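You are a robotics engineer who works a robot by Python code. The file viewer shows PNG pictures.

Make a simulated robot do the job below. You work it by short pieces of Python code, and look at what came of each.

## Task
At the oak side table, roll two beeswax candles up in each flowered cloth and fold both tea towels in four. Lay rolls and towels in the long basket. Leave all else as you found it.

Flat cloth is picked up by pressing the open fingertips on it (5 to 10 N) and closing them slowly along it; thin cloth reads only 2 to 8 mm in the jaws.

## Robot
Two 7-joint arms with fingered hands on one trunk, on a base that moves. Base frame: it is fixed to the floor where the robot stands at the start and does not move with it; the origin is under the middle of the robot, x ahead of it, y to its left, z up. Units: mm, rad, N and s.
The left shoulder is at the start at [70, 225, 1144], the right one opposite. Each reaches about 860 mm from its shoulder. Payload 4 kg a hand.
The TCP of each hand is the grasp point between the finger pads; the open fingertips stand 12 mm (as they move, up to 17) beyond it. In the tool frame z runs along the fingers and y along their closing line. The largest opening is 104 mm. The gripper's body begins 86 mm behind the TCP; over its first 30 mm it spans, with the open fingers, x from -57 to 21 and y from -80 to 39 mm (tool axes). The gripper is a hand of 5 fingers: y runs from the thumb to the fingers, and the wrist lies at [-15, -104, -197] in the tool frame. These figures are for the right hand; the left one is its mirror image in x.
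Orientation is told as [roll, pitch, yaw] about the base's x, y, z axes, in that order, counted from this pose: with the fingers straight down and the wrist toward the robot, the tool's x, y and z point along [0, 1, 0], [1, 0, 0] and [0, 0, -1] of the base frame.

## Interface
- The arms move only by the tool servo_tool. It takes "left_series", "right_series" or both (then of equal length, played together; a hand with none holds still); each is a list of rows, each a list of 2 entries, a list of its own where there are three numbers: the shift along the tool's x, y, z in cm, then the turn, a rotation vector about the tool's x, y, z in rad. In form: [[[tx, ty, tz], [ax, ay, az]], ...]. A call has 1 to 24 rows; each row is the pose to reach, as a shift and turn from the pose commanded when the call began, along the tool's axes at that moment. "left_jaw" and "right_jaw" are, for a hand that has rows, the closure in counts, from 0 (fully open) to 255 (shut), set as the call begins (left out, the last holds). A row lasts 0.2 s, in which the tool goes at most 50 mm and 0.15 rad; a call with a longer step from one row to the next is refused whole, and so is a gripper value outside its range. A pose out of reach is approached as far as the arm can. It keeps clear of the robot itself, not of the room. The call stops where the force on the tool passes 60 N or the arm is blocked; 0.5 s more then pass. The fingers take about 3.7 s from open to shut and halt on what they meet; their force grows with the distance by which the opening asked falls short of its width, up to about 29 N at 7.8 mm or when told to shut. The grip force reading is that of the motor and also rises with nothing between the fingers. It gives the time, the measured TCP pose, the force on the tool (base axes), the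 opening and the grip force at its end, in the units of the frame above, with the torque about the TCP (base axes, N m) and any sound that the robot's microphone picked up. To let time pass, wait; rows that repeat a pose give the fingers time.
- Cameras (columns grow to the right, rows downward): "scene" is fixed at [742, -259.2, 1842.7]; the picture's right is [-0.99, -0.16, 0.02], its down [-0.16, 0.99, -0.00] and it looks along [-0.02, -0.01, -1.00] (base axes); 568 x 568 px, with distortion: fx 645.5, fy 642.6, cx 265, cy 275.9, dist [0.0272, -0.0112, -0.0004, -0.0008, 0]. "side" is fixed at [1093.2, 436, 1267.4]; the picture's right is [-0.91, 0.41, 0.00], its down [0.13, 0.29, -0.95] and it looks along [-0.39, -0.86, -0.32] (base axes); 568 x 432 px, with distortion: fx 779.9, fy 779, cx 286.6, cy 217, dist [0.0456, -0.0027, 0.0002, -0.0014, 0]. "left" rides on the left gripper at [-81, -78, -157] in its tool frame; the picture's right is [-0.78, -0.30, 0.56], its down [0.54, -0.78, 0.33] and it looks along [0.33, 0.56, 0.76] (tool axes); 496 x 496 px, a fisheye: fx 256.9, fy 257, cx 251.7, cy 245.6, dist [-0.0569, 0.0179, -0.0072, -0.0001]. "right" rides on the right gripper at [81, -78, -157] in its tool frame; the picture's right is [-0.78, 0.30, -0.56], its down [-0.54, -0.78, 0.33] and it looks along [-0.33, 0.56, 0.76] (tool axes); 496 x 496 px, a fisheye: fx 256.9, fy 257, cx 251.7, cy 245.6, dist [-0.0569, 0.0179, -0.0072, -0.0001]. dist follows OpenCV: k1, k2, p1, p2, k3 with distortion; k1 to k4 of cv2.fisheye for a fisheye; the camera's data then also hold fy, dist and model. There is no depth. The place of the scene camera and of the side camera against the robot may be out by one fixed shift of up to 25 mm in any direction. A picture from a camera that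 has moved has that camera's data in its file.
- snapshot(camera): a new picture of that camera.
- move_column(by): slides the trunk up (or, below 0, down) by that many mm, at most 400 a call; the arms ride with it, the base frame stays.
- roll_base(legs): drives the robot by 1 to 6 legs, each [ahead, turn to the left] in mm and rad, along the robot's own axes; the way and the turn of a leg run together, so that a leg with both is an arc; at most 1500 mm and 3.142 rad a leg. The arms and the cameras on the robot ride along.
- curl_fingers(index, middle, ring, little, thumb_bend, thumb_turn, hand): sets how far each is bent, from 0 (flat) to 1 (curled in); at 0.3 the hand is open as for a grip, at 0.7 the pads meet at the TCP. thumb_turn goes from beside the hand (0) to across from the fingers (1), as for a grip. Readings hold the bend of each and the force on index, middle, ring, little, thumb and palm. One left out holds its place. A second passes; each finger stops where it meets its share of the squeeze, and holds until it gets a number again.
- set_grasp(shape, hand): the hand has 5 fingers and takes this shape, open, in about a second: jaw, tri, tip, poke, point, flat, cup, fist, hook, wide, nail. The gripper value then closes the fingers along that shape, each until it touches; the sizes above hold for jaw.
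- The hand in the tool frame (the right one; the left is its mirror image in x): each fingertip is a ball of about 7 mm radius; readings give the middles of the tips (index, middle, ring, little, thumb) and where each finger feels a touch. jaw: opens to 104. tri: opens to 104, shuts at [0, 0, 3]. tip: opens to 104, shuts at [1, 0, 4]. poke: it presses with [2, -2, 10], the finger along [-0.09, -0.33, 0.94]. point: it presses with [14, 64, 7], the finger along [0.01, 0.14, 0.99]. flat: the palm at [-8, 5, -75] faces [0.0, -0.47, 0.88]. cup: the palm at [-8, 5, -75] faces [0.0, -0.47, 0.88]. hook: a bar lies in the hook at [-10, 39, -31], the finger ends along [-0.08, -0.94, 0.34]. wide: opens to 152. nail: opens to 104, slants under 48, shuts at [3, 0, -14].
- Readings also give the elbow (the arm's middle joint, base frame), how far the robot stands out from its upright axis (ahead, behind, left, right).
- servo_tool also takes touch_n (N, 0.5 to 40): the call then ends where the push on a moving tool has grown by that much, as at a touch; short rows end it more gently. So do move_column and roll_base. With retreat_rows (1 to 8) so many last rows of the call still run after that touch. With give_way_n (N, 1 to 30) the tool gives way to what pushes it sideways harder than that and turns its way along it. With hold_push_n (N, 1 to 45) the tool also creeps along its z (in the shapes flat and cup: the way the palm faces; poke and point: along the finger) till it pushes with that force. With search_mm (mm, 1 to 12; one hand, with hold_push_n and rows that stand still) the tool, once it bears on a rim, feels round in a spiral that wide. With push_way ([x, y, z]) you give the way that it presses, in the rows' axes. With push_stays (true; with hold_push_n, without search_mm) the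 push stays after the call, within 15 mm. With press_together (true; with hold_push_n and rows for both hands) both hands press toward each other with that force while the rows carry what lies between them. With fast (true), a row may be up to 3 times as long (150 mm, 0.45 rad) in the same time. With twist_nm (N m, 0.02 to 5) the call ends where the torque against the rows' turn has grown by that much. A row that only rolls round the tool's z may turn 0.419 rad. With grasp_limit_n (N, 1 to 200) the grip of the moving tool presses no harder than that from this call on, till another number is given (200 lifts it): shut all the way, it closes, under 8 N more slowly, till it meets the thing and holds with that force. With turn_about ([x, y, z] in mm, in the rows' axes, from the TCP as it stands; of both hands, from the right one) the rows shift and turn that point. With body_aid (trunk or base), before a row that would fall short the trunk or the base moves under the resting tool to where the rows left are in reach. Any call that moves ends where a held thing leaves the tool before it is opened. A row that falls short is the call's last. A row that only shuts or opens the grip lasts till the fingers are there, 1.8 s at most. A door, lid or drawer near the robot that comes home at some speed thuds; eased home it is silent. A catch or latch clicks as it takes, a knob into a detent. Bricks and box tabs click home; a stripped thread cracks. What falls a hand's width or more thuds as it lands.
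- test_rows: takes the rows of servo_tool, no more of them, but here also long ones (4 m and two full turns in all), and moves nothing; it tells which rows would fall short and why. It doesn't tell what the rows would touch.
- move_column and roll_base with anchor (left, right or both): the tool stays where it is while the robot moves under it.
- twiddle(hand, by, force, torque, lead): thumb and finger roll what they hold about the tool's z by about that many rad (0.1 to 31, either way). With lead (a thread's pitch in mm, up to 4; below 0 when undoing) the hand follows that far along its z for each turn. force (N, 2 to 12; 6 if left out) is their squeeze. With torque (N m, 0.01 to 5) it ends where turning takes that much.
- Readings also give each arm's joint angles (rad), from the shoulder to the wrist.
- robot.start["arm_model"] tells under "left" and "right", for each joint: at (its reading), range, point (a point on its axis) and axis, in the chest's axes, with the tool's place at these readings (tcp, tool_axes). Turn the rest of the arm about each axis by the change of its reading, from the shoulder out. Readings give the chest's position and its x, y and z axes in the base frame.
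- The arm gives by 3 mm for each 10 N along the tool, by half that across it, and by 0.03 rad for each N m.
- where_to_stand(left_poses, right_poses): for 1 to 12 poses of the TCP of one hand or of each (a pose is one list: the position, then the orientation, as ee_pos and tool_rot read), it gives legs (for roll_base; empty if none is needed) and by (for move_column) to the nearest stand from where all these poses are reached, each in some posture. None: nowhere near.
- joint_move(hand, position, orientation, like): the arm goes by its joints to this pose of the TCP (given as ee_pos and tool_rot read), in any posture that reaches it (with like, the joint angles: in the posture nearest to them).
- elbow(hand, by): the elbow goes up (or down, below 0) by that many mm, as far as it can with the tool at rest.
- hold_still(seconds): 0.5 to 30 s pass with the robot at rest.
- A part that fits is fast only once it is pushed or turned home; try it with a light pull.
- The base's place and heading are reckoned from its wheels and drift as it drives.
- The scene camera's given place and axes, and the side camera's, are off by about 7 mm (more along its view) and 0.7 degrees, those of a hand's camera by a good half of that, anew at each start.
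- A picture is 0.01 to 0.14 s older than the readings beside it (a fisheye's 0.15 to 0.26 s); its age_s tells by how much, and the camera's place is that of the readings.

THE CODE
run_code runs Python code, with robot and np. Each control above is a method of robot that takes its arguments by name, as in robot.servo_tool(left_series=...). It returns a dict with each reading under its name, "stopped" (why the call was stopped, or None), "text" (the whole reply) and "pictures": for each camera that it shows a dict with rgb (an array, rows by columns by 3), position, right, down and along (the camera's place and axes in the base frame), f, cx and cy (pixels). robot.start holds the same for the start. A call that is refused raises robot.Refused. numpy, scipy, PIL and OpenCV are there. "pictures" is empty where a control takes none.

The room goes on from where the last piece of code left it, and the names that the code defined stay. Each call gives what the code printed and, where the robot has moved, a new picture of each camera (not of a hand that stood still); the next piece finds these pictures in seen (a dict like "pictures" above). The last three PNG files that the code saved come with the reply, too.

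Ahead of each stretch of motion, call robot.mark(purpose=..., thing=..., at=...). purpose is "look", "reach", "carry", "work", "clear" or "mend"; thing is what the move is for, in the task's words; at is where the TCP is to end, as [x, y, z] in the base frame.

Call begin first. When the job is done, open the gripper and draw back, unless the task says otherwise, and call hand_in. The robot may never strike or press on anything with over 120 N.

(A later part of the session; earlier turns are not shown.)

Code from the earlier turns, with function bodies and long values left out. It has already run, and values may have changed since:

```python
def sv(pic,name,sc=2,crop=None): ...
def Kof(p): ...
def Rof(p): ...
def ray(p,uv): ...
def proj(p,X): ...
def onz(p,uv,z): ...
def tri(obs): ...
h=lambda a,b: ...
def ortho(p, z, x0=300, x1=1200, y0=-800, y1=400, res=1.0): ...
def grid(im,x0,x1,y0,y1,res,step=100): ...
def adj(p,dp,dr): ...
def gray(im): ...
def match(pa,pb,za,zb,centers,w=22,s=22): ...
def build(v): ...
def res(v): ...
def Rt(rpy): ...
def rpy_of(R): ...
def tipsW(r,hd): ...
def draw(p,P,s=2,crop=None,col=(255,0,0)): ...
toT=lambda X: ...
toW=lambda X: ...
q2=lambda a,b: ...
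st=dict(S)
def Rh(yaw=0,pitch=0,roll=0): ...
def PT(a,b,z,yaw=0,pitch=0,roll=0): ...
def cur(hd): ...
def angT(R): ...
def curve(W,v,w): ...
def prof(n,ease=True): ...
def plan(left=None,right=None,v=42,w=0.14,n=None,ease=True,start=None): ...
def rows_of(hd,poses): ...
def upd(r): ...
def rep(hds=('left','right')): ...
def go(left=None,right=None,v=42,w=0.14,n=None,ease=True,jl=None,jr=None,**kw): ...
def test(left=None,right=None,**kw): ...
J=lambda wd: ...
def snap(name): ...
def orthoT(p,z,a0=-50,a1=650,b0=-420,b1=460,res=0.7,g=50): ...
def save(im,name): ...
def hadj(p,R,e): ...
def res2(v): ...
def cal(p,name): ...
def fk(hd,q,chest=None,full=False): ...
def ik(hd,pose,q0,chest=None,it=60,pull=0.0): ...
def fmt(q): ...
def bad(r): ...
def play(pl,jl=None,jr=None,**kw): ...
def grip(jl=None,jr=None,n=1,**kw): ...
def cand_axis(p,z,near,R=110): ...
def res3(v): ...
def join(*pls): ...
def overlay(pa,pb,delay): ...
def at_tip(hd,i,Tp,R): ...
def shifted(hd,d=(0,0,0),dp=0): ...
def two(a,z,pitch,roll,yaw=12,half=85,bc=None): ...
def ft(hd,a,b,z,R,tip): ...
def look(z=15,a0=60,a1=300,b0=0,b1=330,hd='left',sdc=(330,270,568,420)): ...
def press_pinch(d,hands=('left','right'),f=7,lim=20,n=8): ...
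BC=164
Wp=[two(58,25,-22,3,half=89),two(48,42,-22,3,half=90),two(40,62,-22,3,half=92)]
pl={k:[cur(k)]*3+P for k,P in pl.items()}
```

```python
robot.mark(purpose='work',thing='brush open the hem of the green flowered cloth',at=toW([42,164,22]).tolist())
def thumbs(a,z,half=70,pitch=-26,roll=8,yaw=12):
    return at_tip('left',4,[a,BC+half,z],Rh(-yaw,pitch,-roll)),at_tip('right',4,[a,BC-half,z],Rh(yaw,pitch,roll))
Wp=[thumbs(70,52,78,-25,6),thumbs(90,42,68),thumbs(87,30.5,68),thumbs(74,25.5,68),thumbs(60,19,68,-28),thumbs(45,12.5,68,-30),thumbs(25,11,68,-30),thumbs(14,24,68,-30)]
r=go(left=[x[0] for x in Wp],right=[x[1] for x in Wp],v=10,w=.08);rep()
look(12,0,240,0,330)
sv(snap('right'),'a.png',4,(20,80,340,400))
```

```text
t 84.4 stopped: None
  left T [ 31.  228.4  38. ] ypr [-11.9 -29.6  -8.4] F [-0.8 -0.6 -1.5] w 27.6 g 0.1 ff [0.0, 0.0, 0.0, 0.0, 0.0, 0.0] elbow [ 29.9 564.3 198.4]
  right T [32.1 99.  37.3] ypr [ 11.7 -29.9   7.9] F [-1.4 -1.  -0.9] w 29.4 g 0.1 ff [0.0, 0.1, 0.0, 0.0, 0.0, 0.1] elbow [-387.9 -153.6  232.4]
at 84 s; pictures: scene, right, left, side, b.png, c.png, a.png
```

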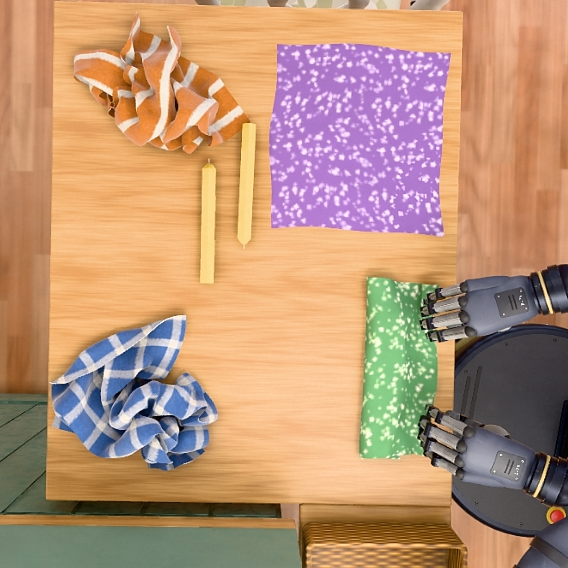

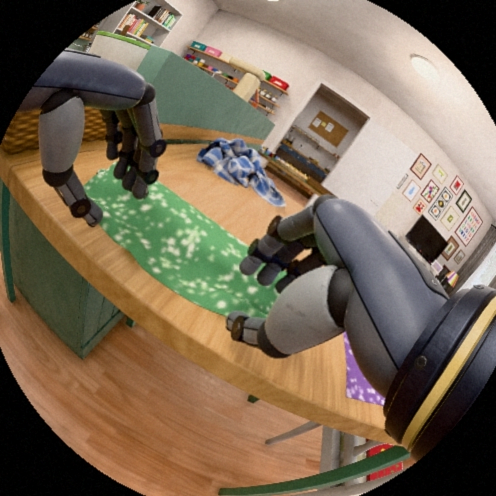

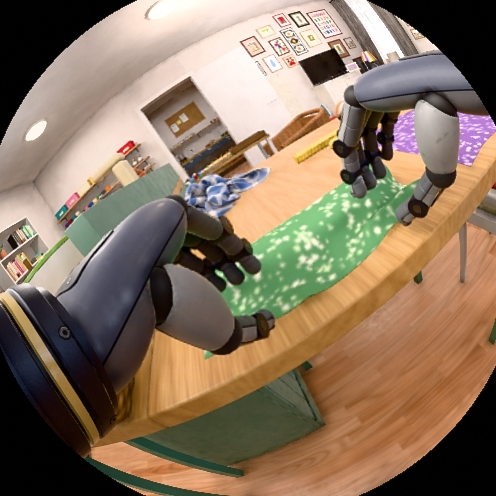

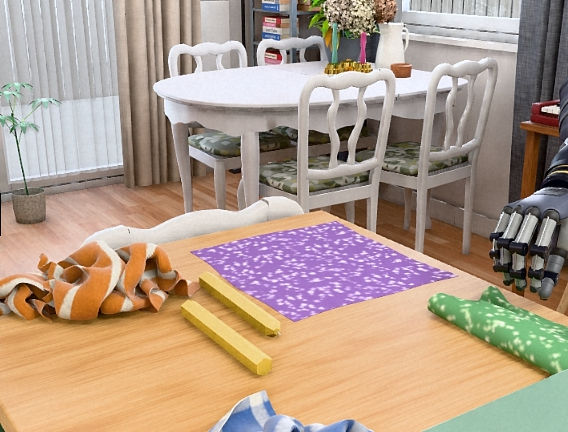

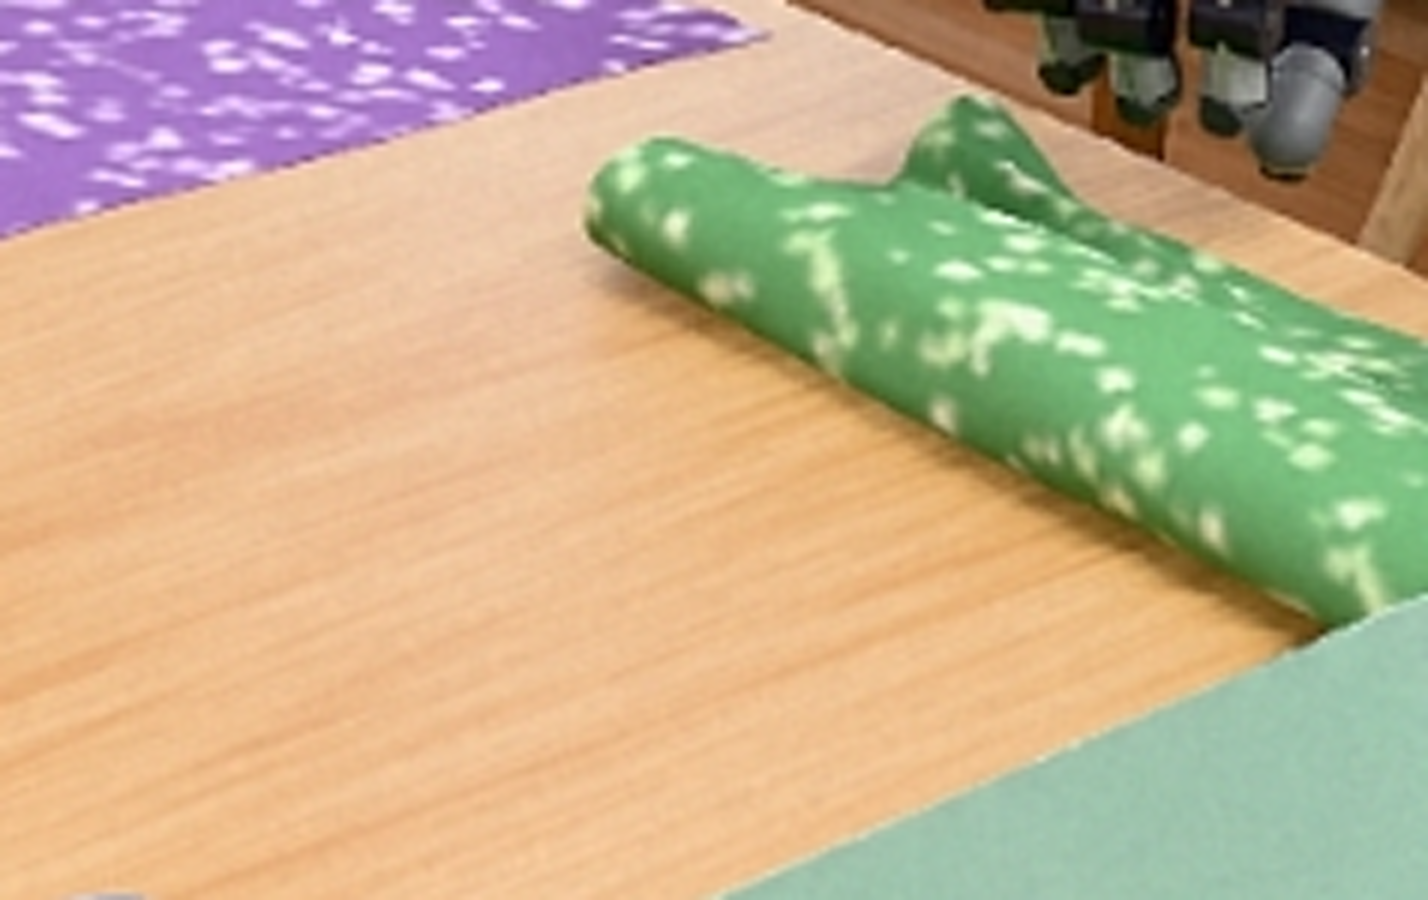

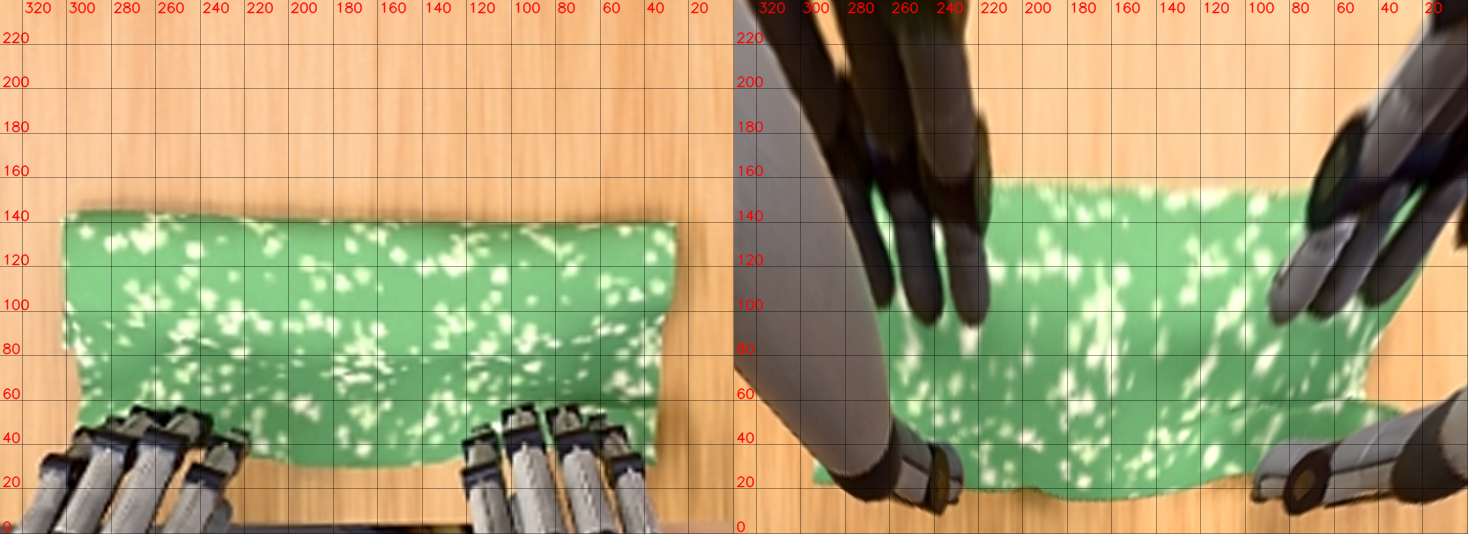

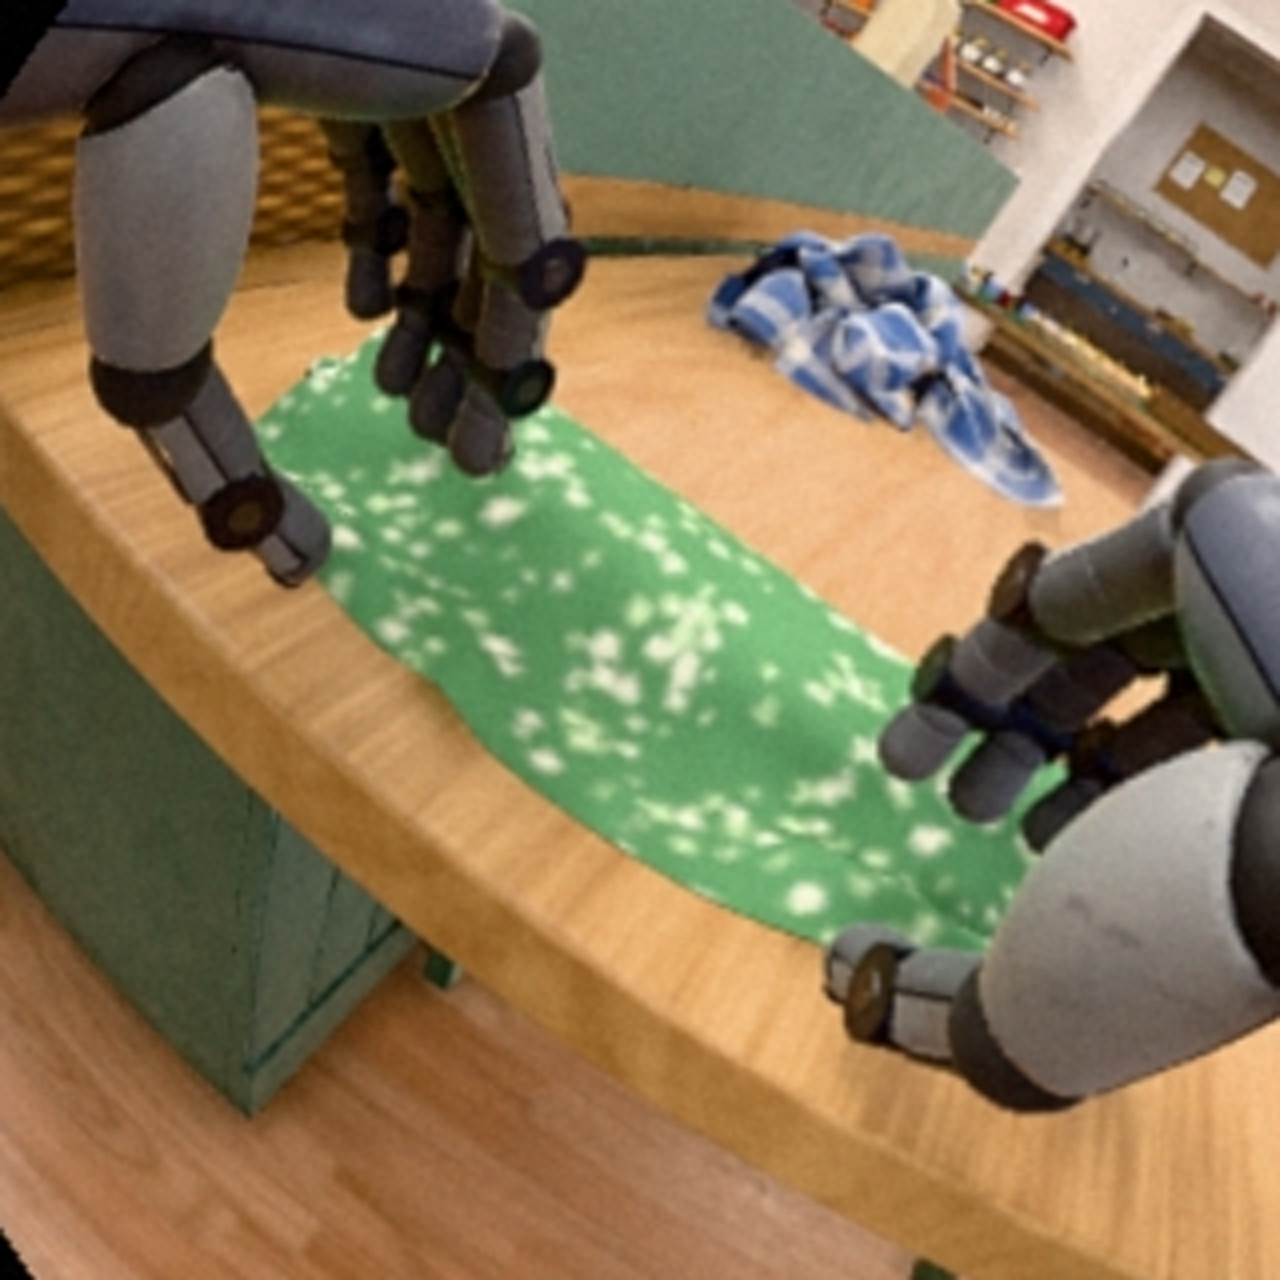

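```python
robot.mark(purpose='reach',thing='green roll',at=toW([114,164,15]).tolist())
pl=overlay(plan(right=[PT(40,50,70,12,-20,5),PT(70,-50,110,8,-8,0)],v=28),plan(left=[PT(60,212,62,-8,-18,-4),PT(108,167,58,-2,-2,0),PT(114,164,30,-1.5,0,0),PT(114,164,15,-1.5,0,0)],v=17,w=.1),1)
r=play(pl,jl=J(80));rep()
print(toT(tipsW(st,'left')).ravel())
if not bad(r):
    r=grip(jl=J(30),grasp_limit_n=10);rep(['left'])
    print(toT(tipsW(st,'left')).ravel())
    look(12,0,240,0,330)
```

```text
t 87.1 stopped: None
  left T [114.7 163.6  14.6] ypr [-1.7 -0.4  0.4] F [ 0.6 -1.3  0.2] w 82.3 g 0.0 ff [0.1, 0.0, 0.0, 0.0, 0.1, 0.1] elbow [ 13.1 491.  214.4]
  right T [ 70.2 -50.  109.6] ypr [ 8.3 -8.3  0.4] F [ 0.5 -0.2 -2.1] w 29.4 g 0.1 ff [0.0, 0.1, 0.1, 0.0, 0.0, 0.0] elbow [-355.7 -154.7  236.4]
[162.1 156.   10.8 162.3 173.4  10.8 163.5 190.2  14.7 162.3 203.6  29.2  66.4 165.1  10.9]
t 88.6 stopped: None
  left T [114.8 163.6  14.4] ypr [-1.7 -0.4  0.4] F [ 0.6 -1.2  0.1] w 38.1 g 10.2 ff [0.4, 0.0, 0.0, 0.0, 0.2, 0.0] elbow [ 13.1 491.  214.4]
  ! left_touch: [[-7.3, 16.5, 3.0], -, -, -, -]
[138.8 156.1  10.3 138.1 173.8  10.6 136.1 190.9  14.1 136.  205.8  27.4  81.4 163.4  11.5]
at 89 s; pictures: scene, right, left, side, b.png, c.png
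```

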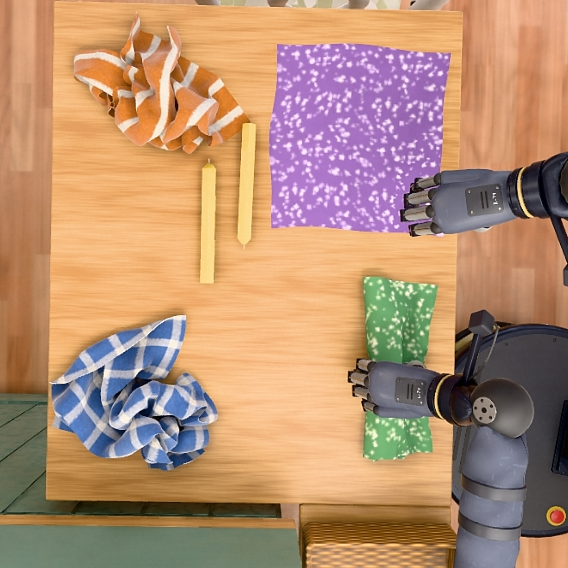

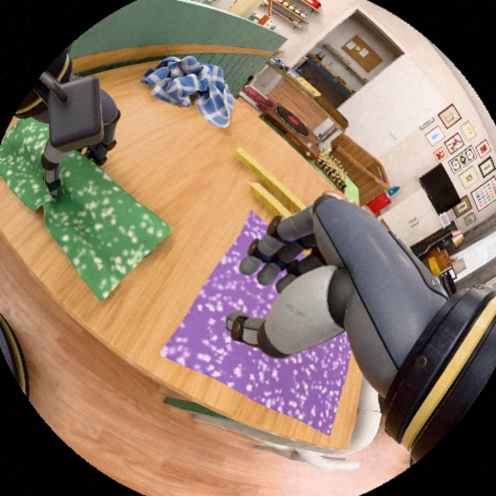

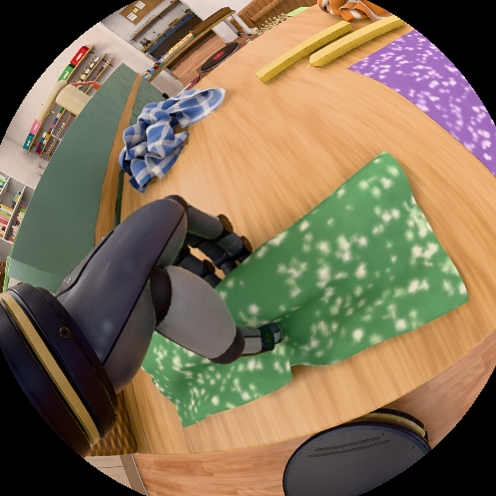

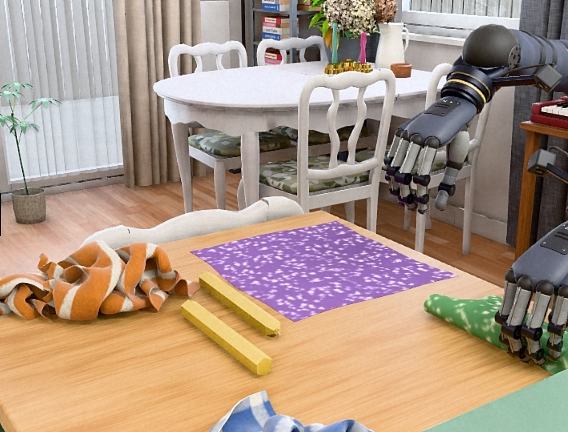

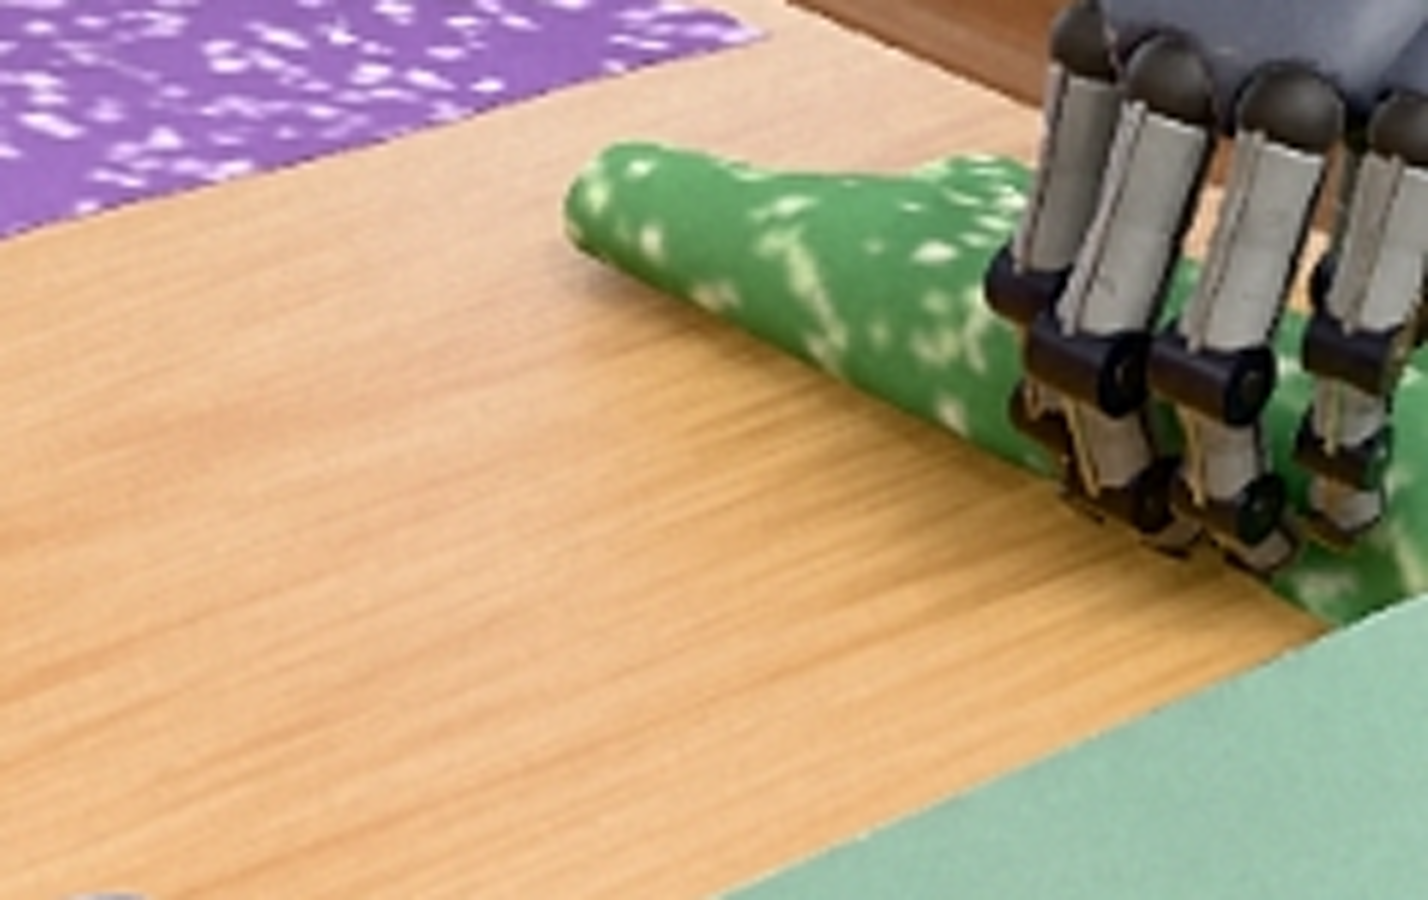

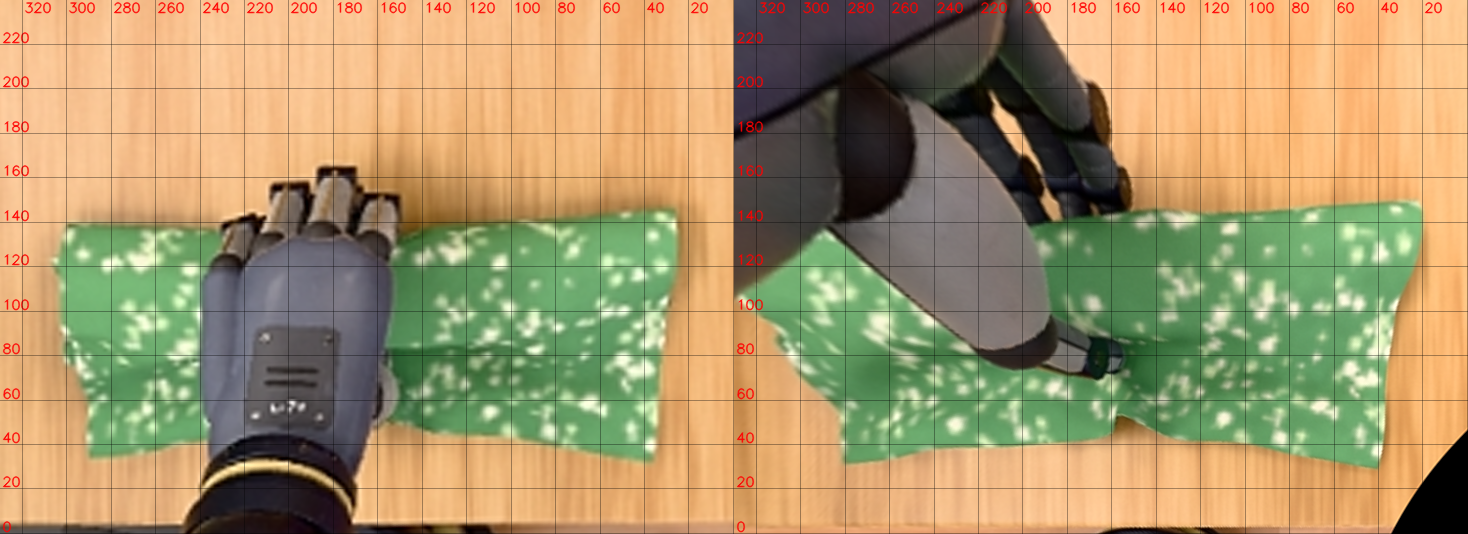

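```python
robot.mark(purpose='carry',thing='green roll to the long basket',at=toW([95,607,22]).tolist())
r=go(left=[PT(115,164,40,-1.5),PT(120,185,90,-1.5,-3)],v=11);rep(['left'])
sv(snap('right'),'a.png',4,(0,0,260,300));sv(snap('side'),'b.png',6,(330,190,568,400))
```

```text
t 91.1 stopped: None
  left T [120.2 185.8  90.8] ypr [-1.4 -2.8 -0.2] F [-1.5 -2.  -3. ] w 35.3 g 9.5 ff [0.5, 0.1, 0.0, 0.1, 0.2, 0.0] elbow [ 27.9 514.  267.4]
  ! left_touch: [[-6.4, 15.6, 3.8], -, -, -, -]
at 91 s; pictures: scene, left, side, a.png, b.png
```

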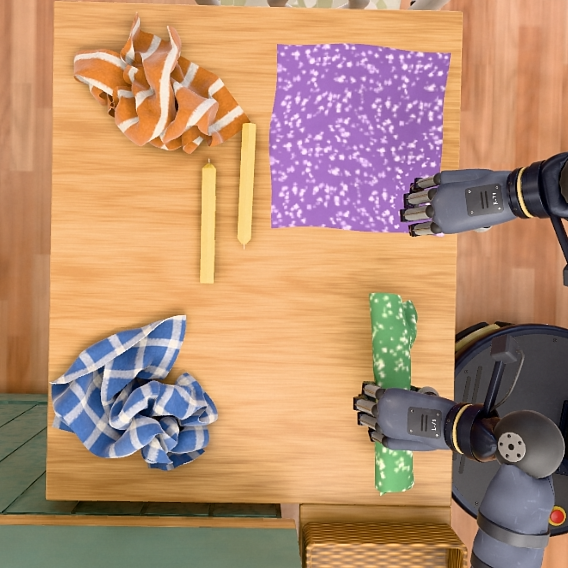

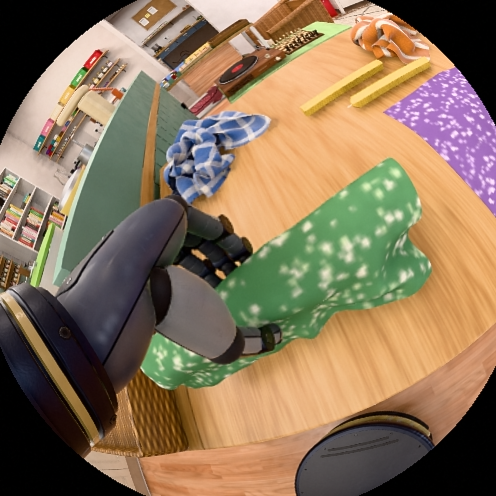

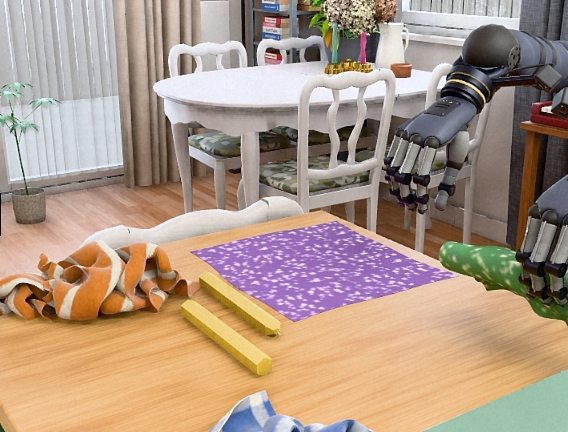

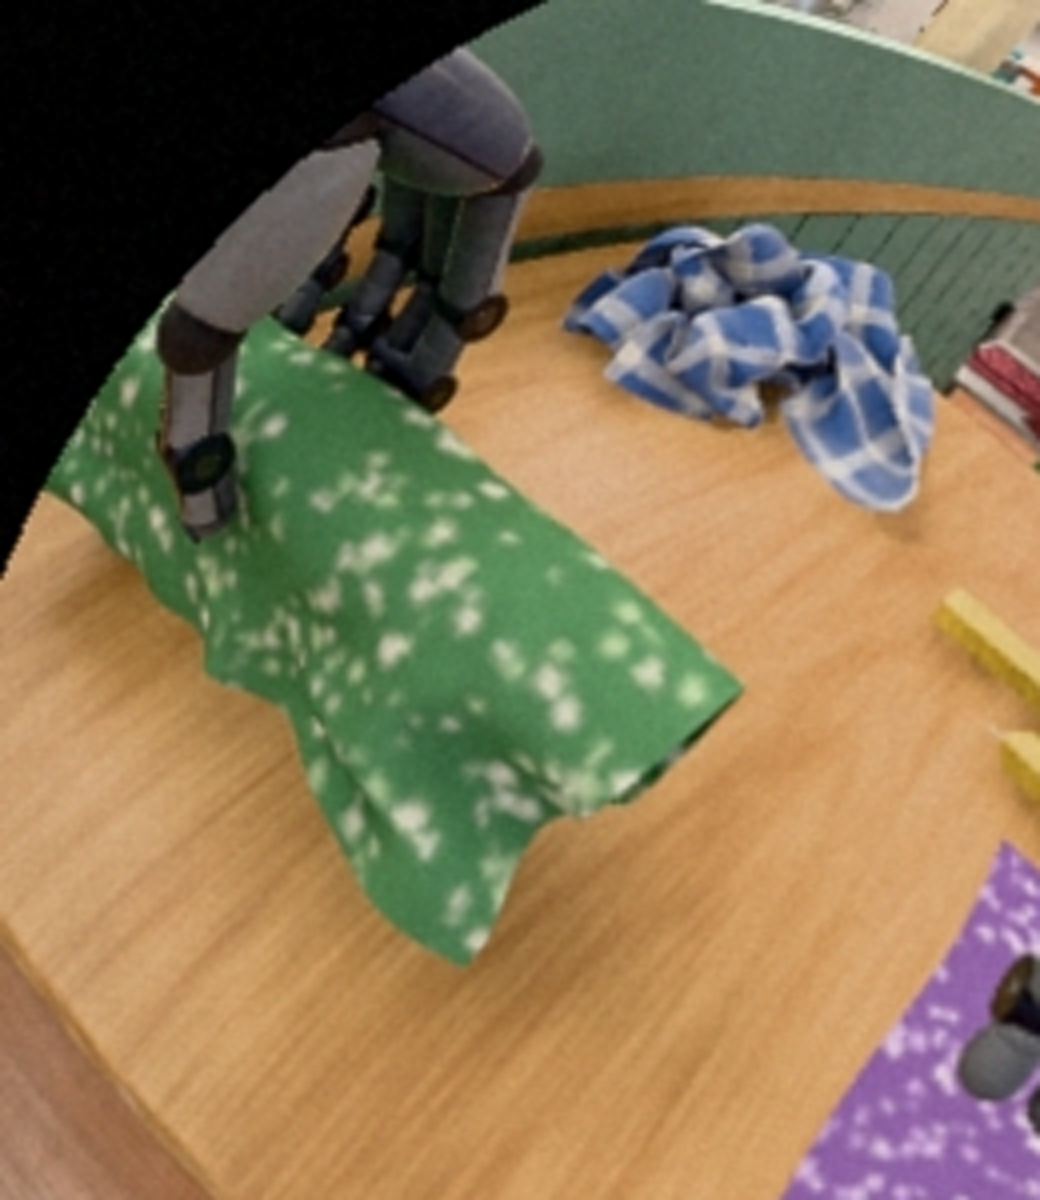

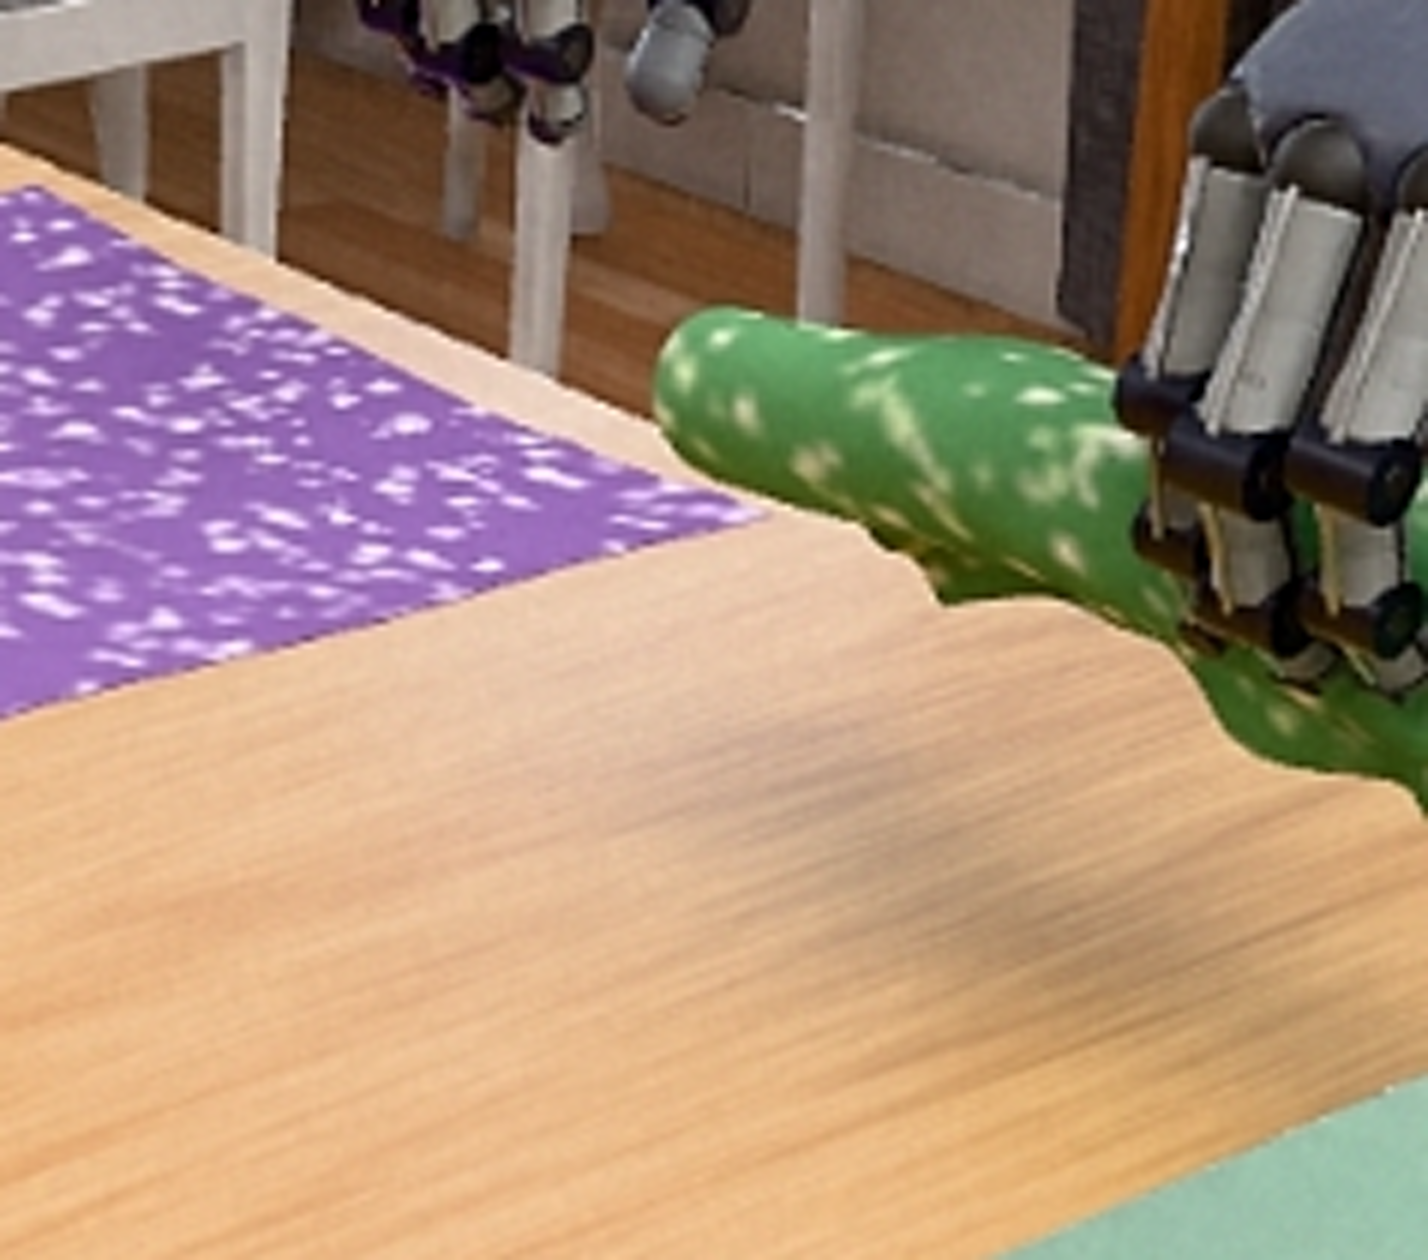

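```python
r=go(left=[PT(122,250,148,-1,-4),PT(125,480,155,0,-6),PT(145,600,135,0,-8),PT(150,607,110,0,-10)],v=34);rep(['left'])
Lc=snap('left')
save(np.hstack([orthoT(Lc,80,-40,280,360,860,.6,20),orthoT(Lc,5,-40,280,360,860,.6,20)]),'c.png')
```

```text
t 94.9 stopped: None
  left T [148.4 607.5 108.7] ypr [  0.3 -10.   -0.1] F [-1.1 -2.  -1.5] w 35.2 g 10.5 ff [0.5, 0.1, 0.0, 0.0, 0.2, 0.1] elbow [-121.3  903.5  272.4]
  ! left_touch: [[-6.9, 15.6, 3.1], -, -, -, -]
at 95 s; pictures: scene, left, side, c.png
```

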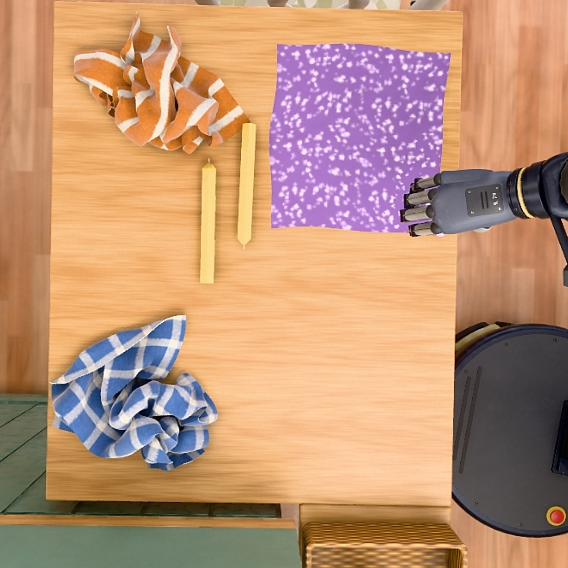

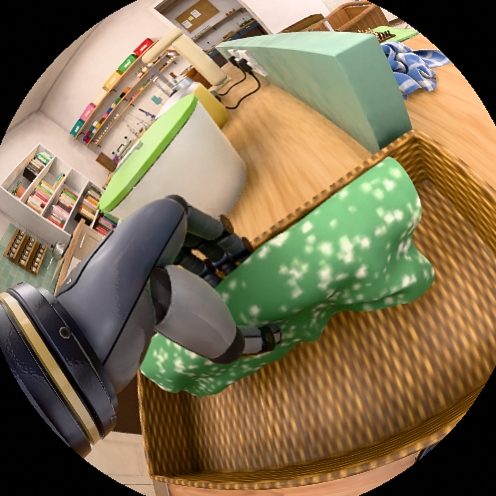

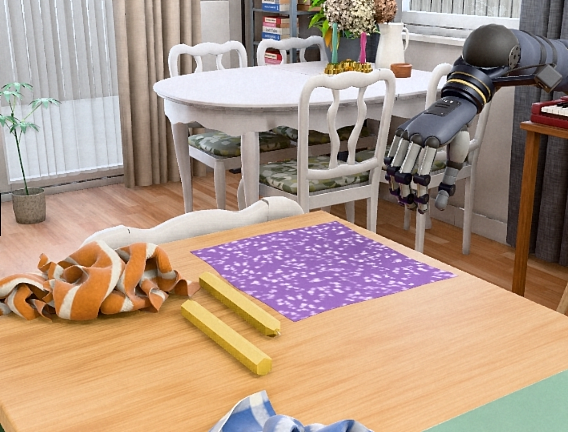

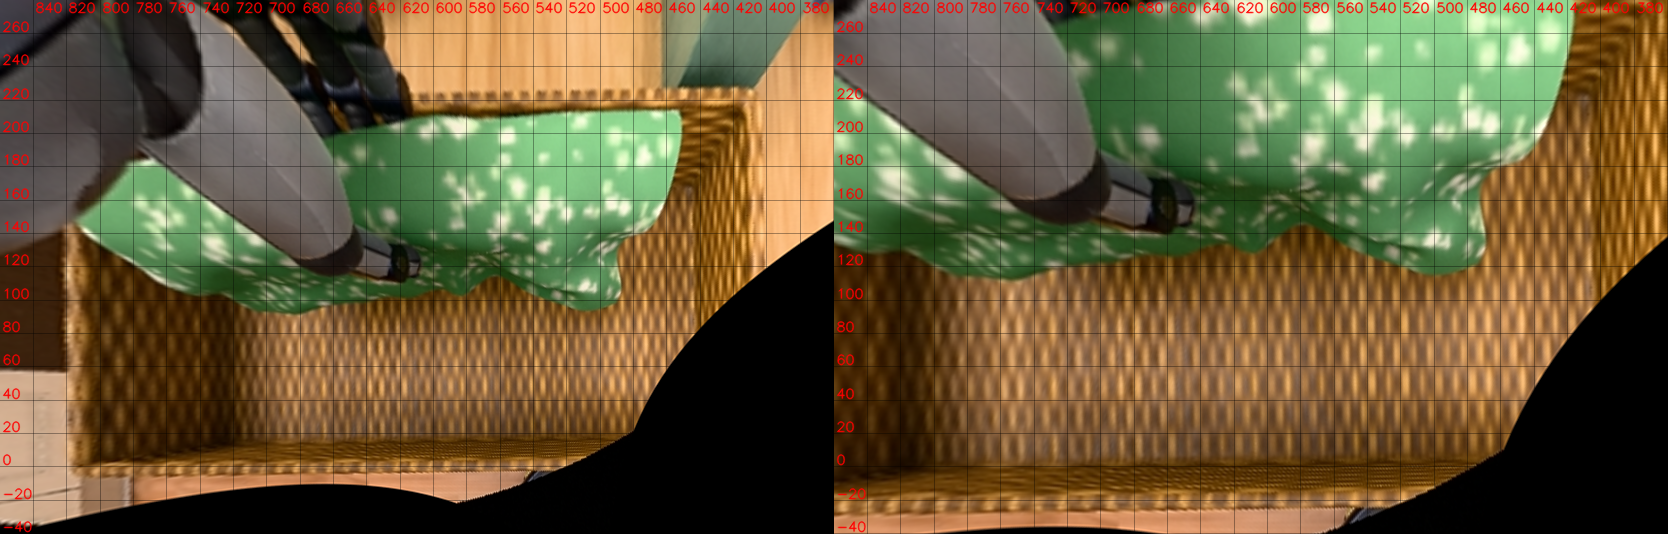

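```python
r=go(left=[PT(165,607,72,0,-20),PT(161,607,51,0,-23),PT(130,607,38,0,-17),PT(100,607,30,0,-6),PT(85,607,27,0,0)],v=12,w=.08);rep(['left'])
sv(snap('left'),'a.png',3,(100,100,480,450))
r=go(left=PT(82,607,17,0,0),v=2.5,ease=False,touch_n=5);rep(['left'])
sv(snap('left'),'b.png',3,(100,100,480,450))
```

```text
t 98.7 stopped: None
  left T [ 84.8 606.8  27.3] ypr [0.  0.2 0.1] F [ 1.3 -2.2 -2.3] w 33.9 g 9.6 ff [0.7, 0.1, 0.0, 0.1, 0.3, 0.1] elbow [-133.5  909.5  253.4]
  ! left_touch: [[-6.4, 16.2, 3.7], -, -, -, [-0.7, -26.1, 1.8]]
t 100.0 stopped: None
  left T [ 82.6 606.8  19. ] ypr [-0.1 -0.6  0.1] F [ 1.5 -3.3  2.5] w 33.9 g 9.8 ff [0.7, 0.0, 0.1, 0.1, 0.1, 0.0] elbow [-134.5  909.7  250.4]
  ! left_touch: [[-5.5, 15.8, 4.2], -, -, -, -]
at 100 s; pictures: scene, left, side, a.png, b.png
```

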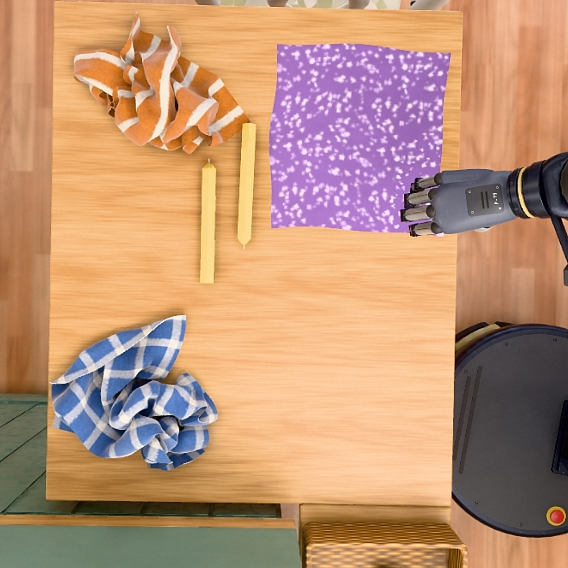

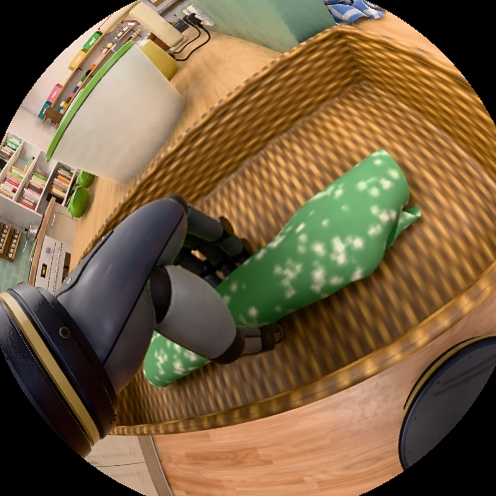

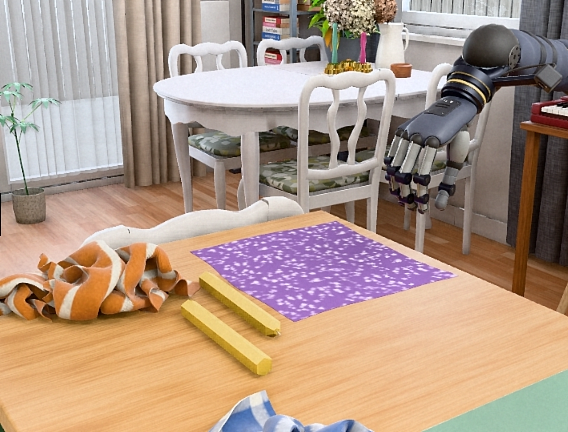

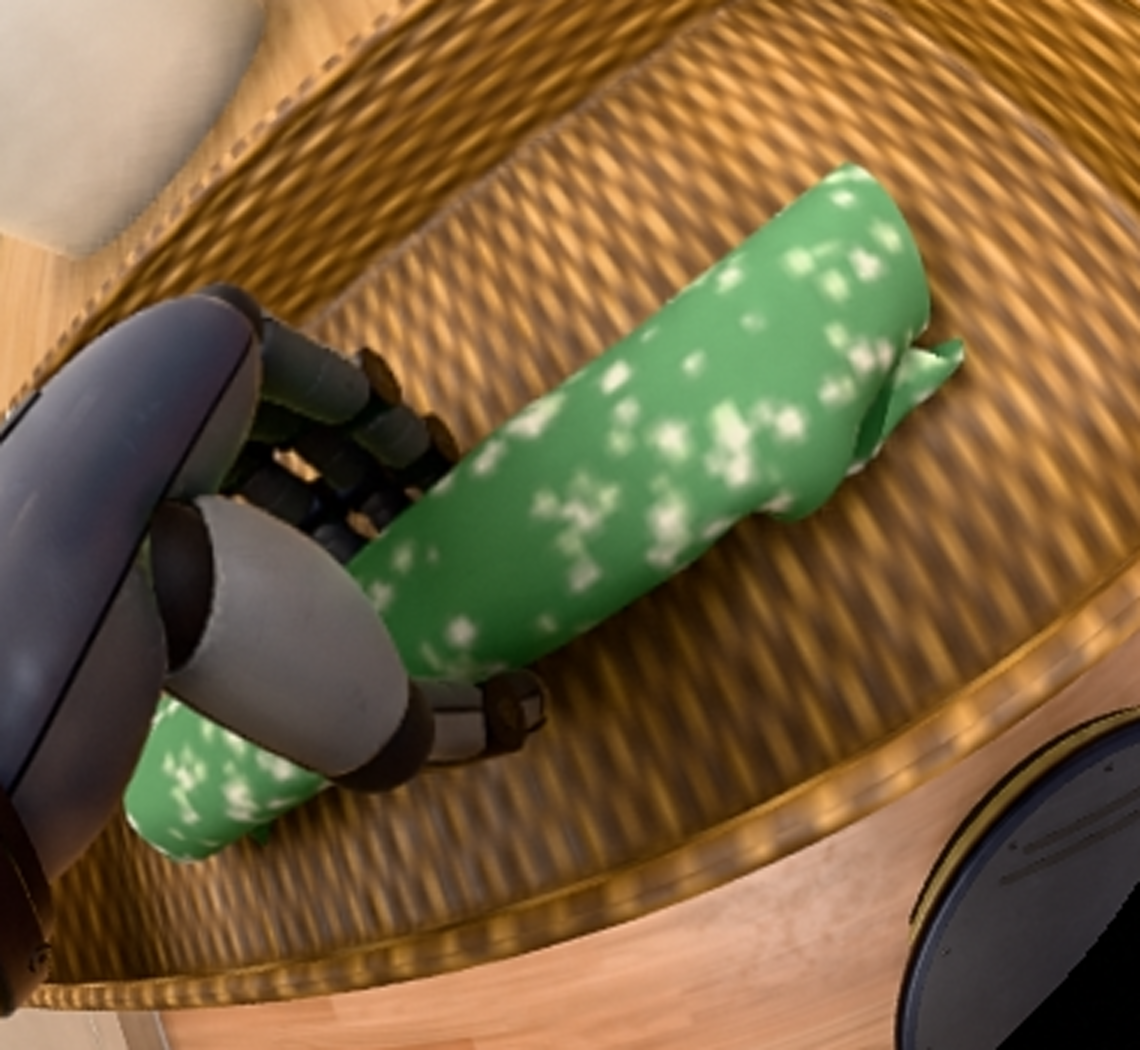

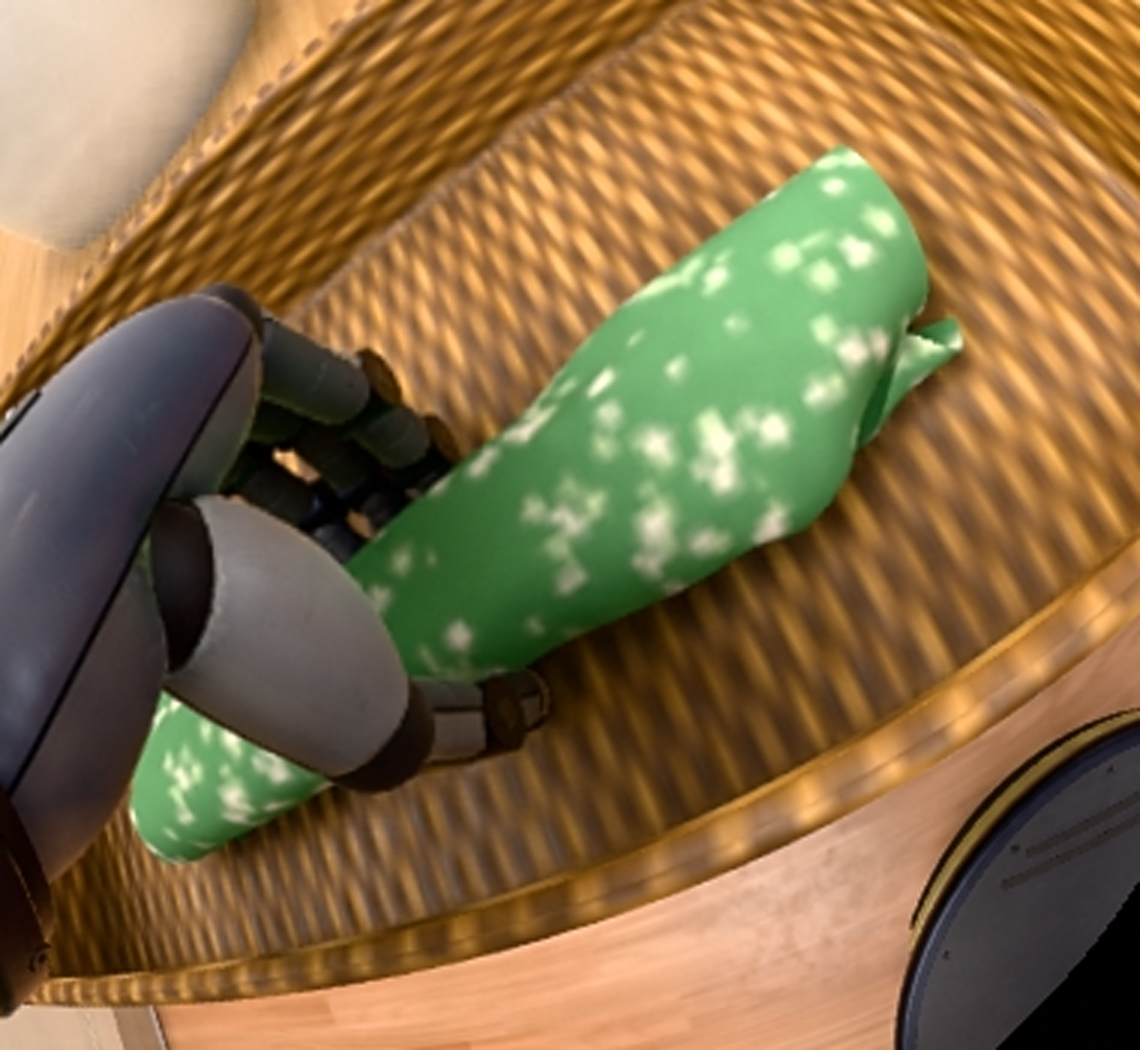

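```python
robot.mark(purpose='clear',thing='green roll in the long basket',at=toW([95,590,130]).tolist())
r=go(left=shifted('left',(1,0,2)),n=1)
r=grip(jl=J(56))
r=go(left=[PT(86,607,50,0,2),PT(95,590,130,0,4)],v=24);rep(['left'])
Lc=snap('left')
save(orthoT(Lc,20,-40,280,360,860,.4,20),'c.png')
```

```text
t 103.3 stopped: None
  left T [ 95.1 590.2 129.9] ypr [ 0.   3.9 -0.3] F [-0.5 -0.2 -1.6] w 56.9 g 0.0 ff [0.1, 0.1, 0.0, 0.1, 0.0, 0.0] elbow [-103.8  892.6  284.4]
at 103 s; pictures: scene, left, side, c.png
```

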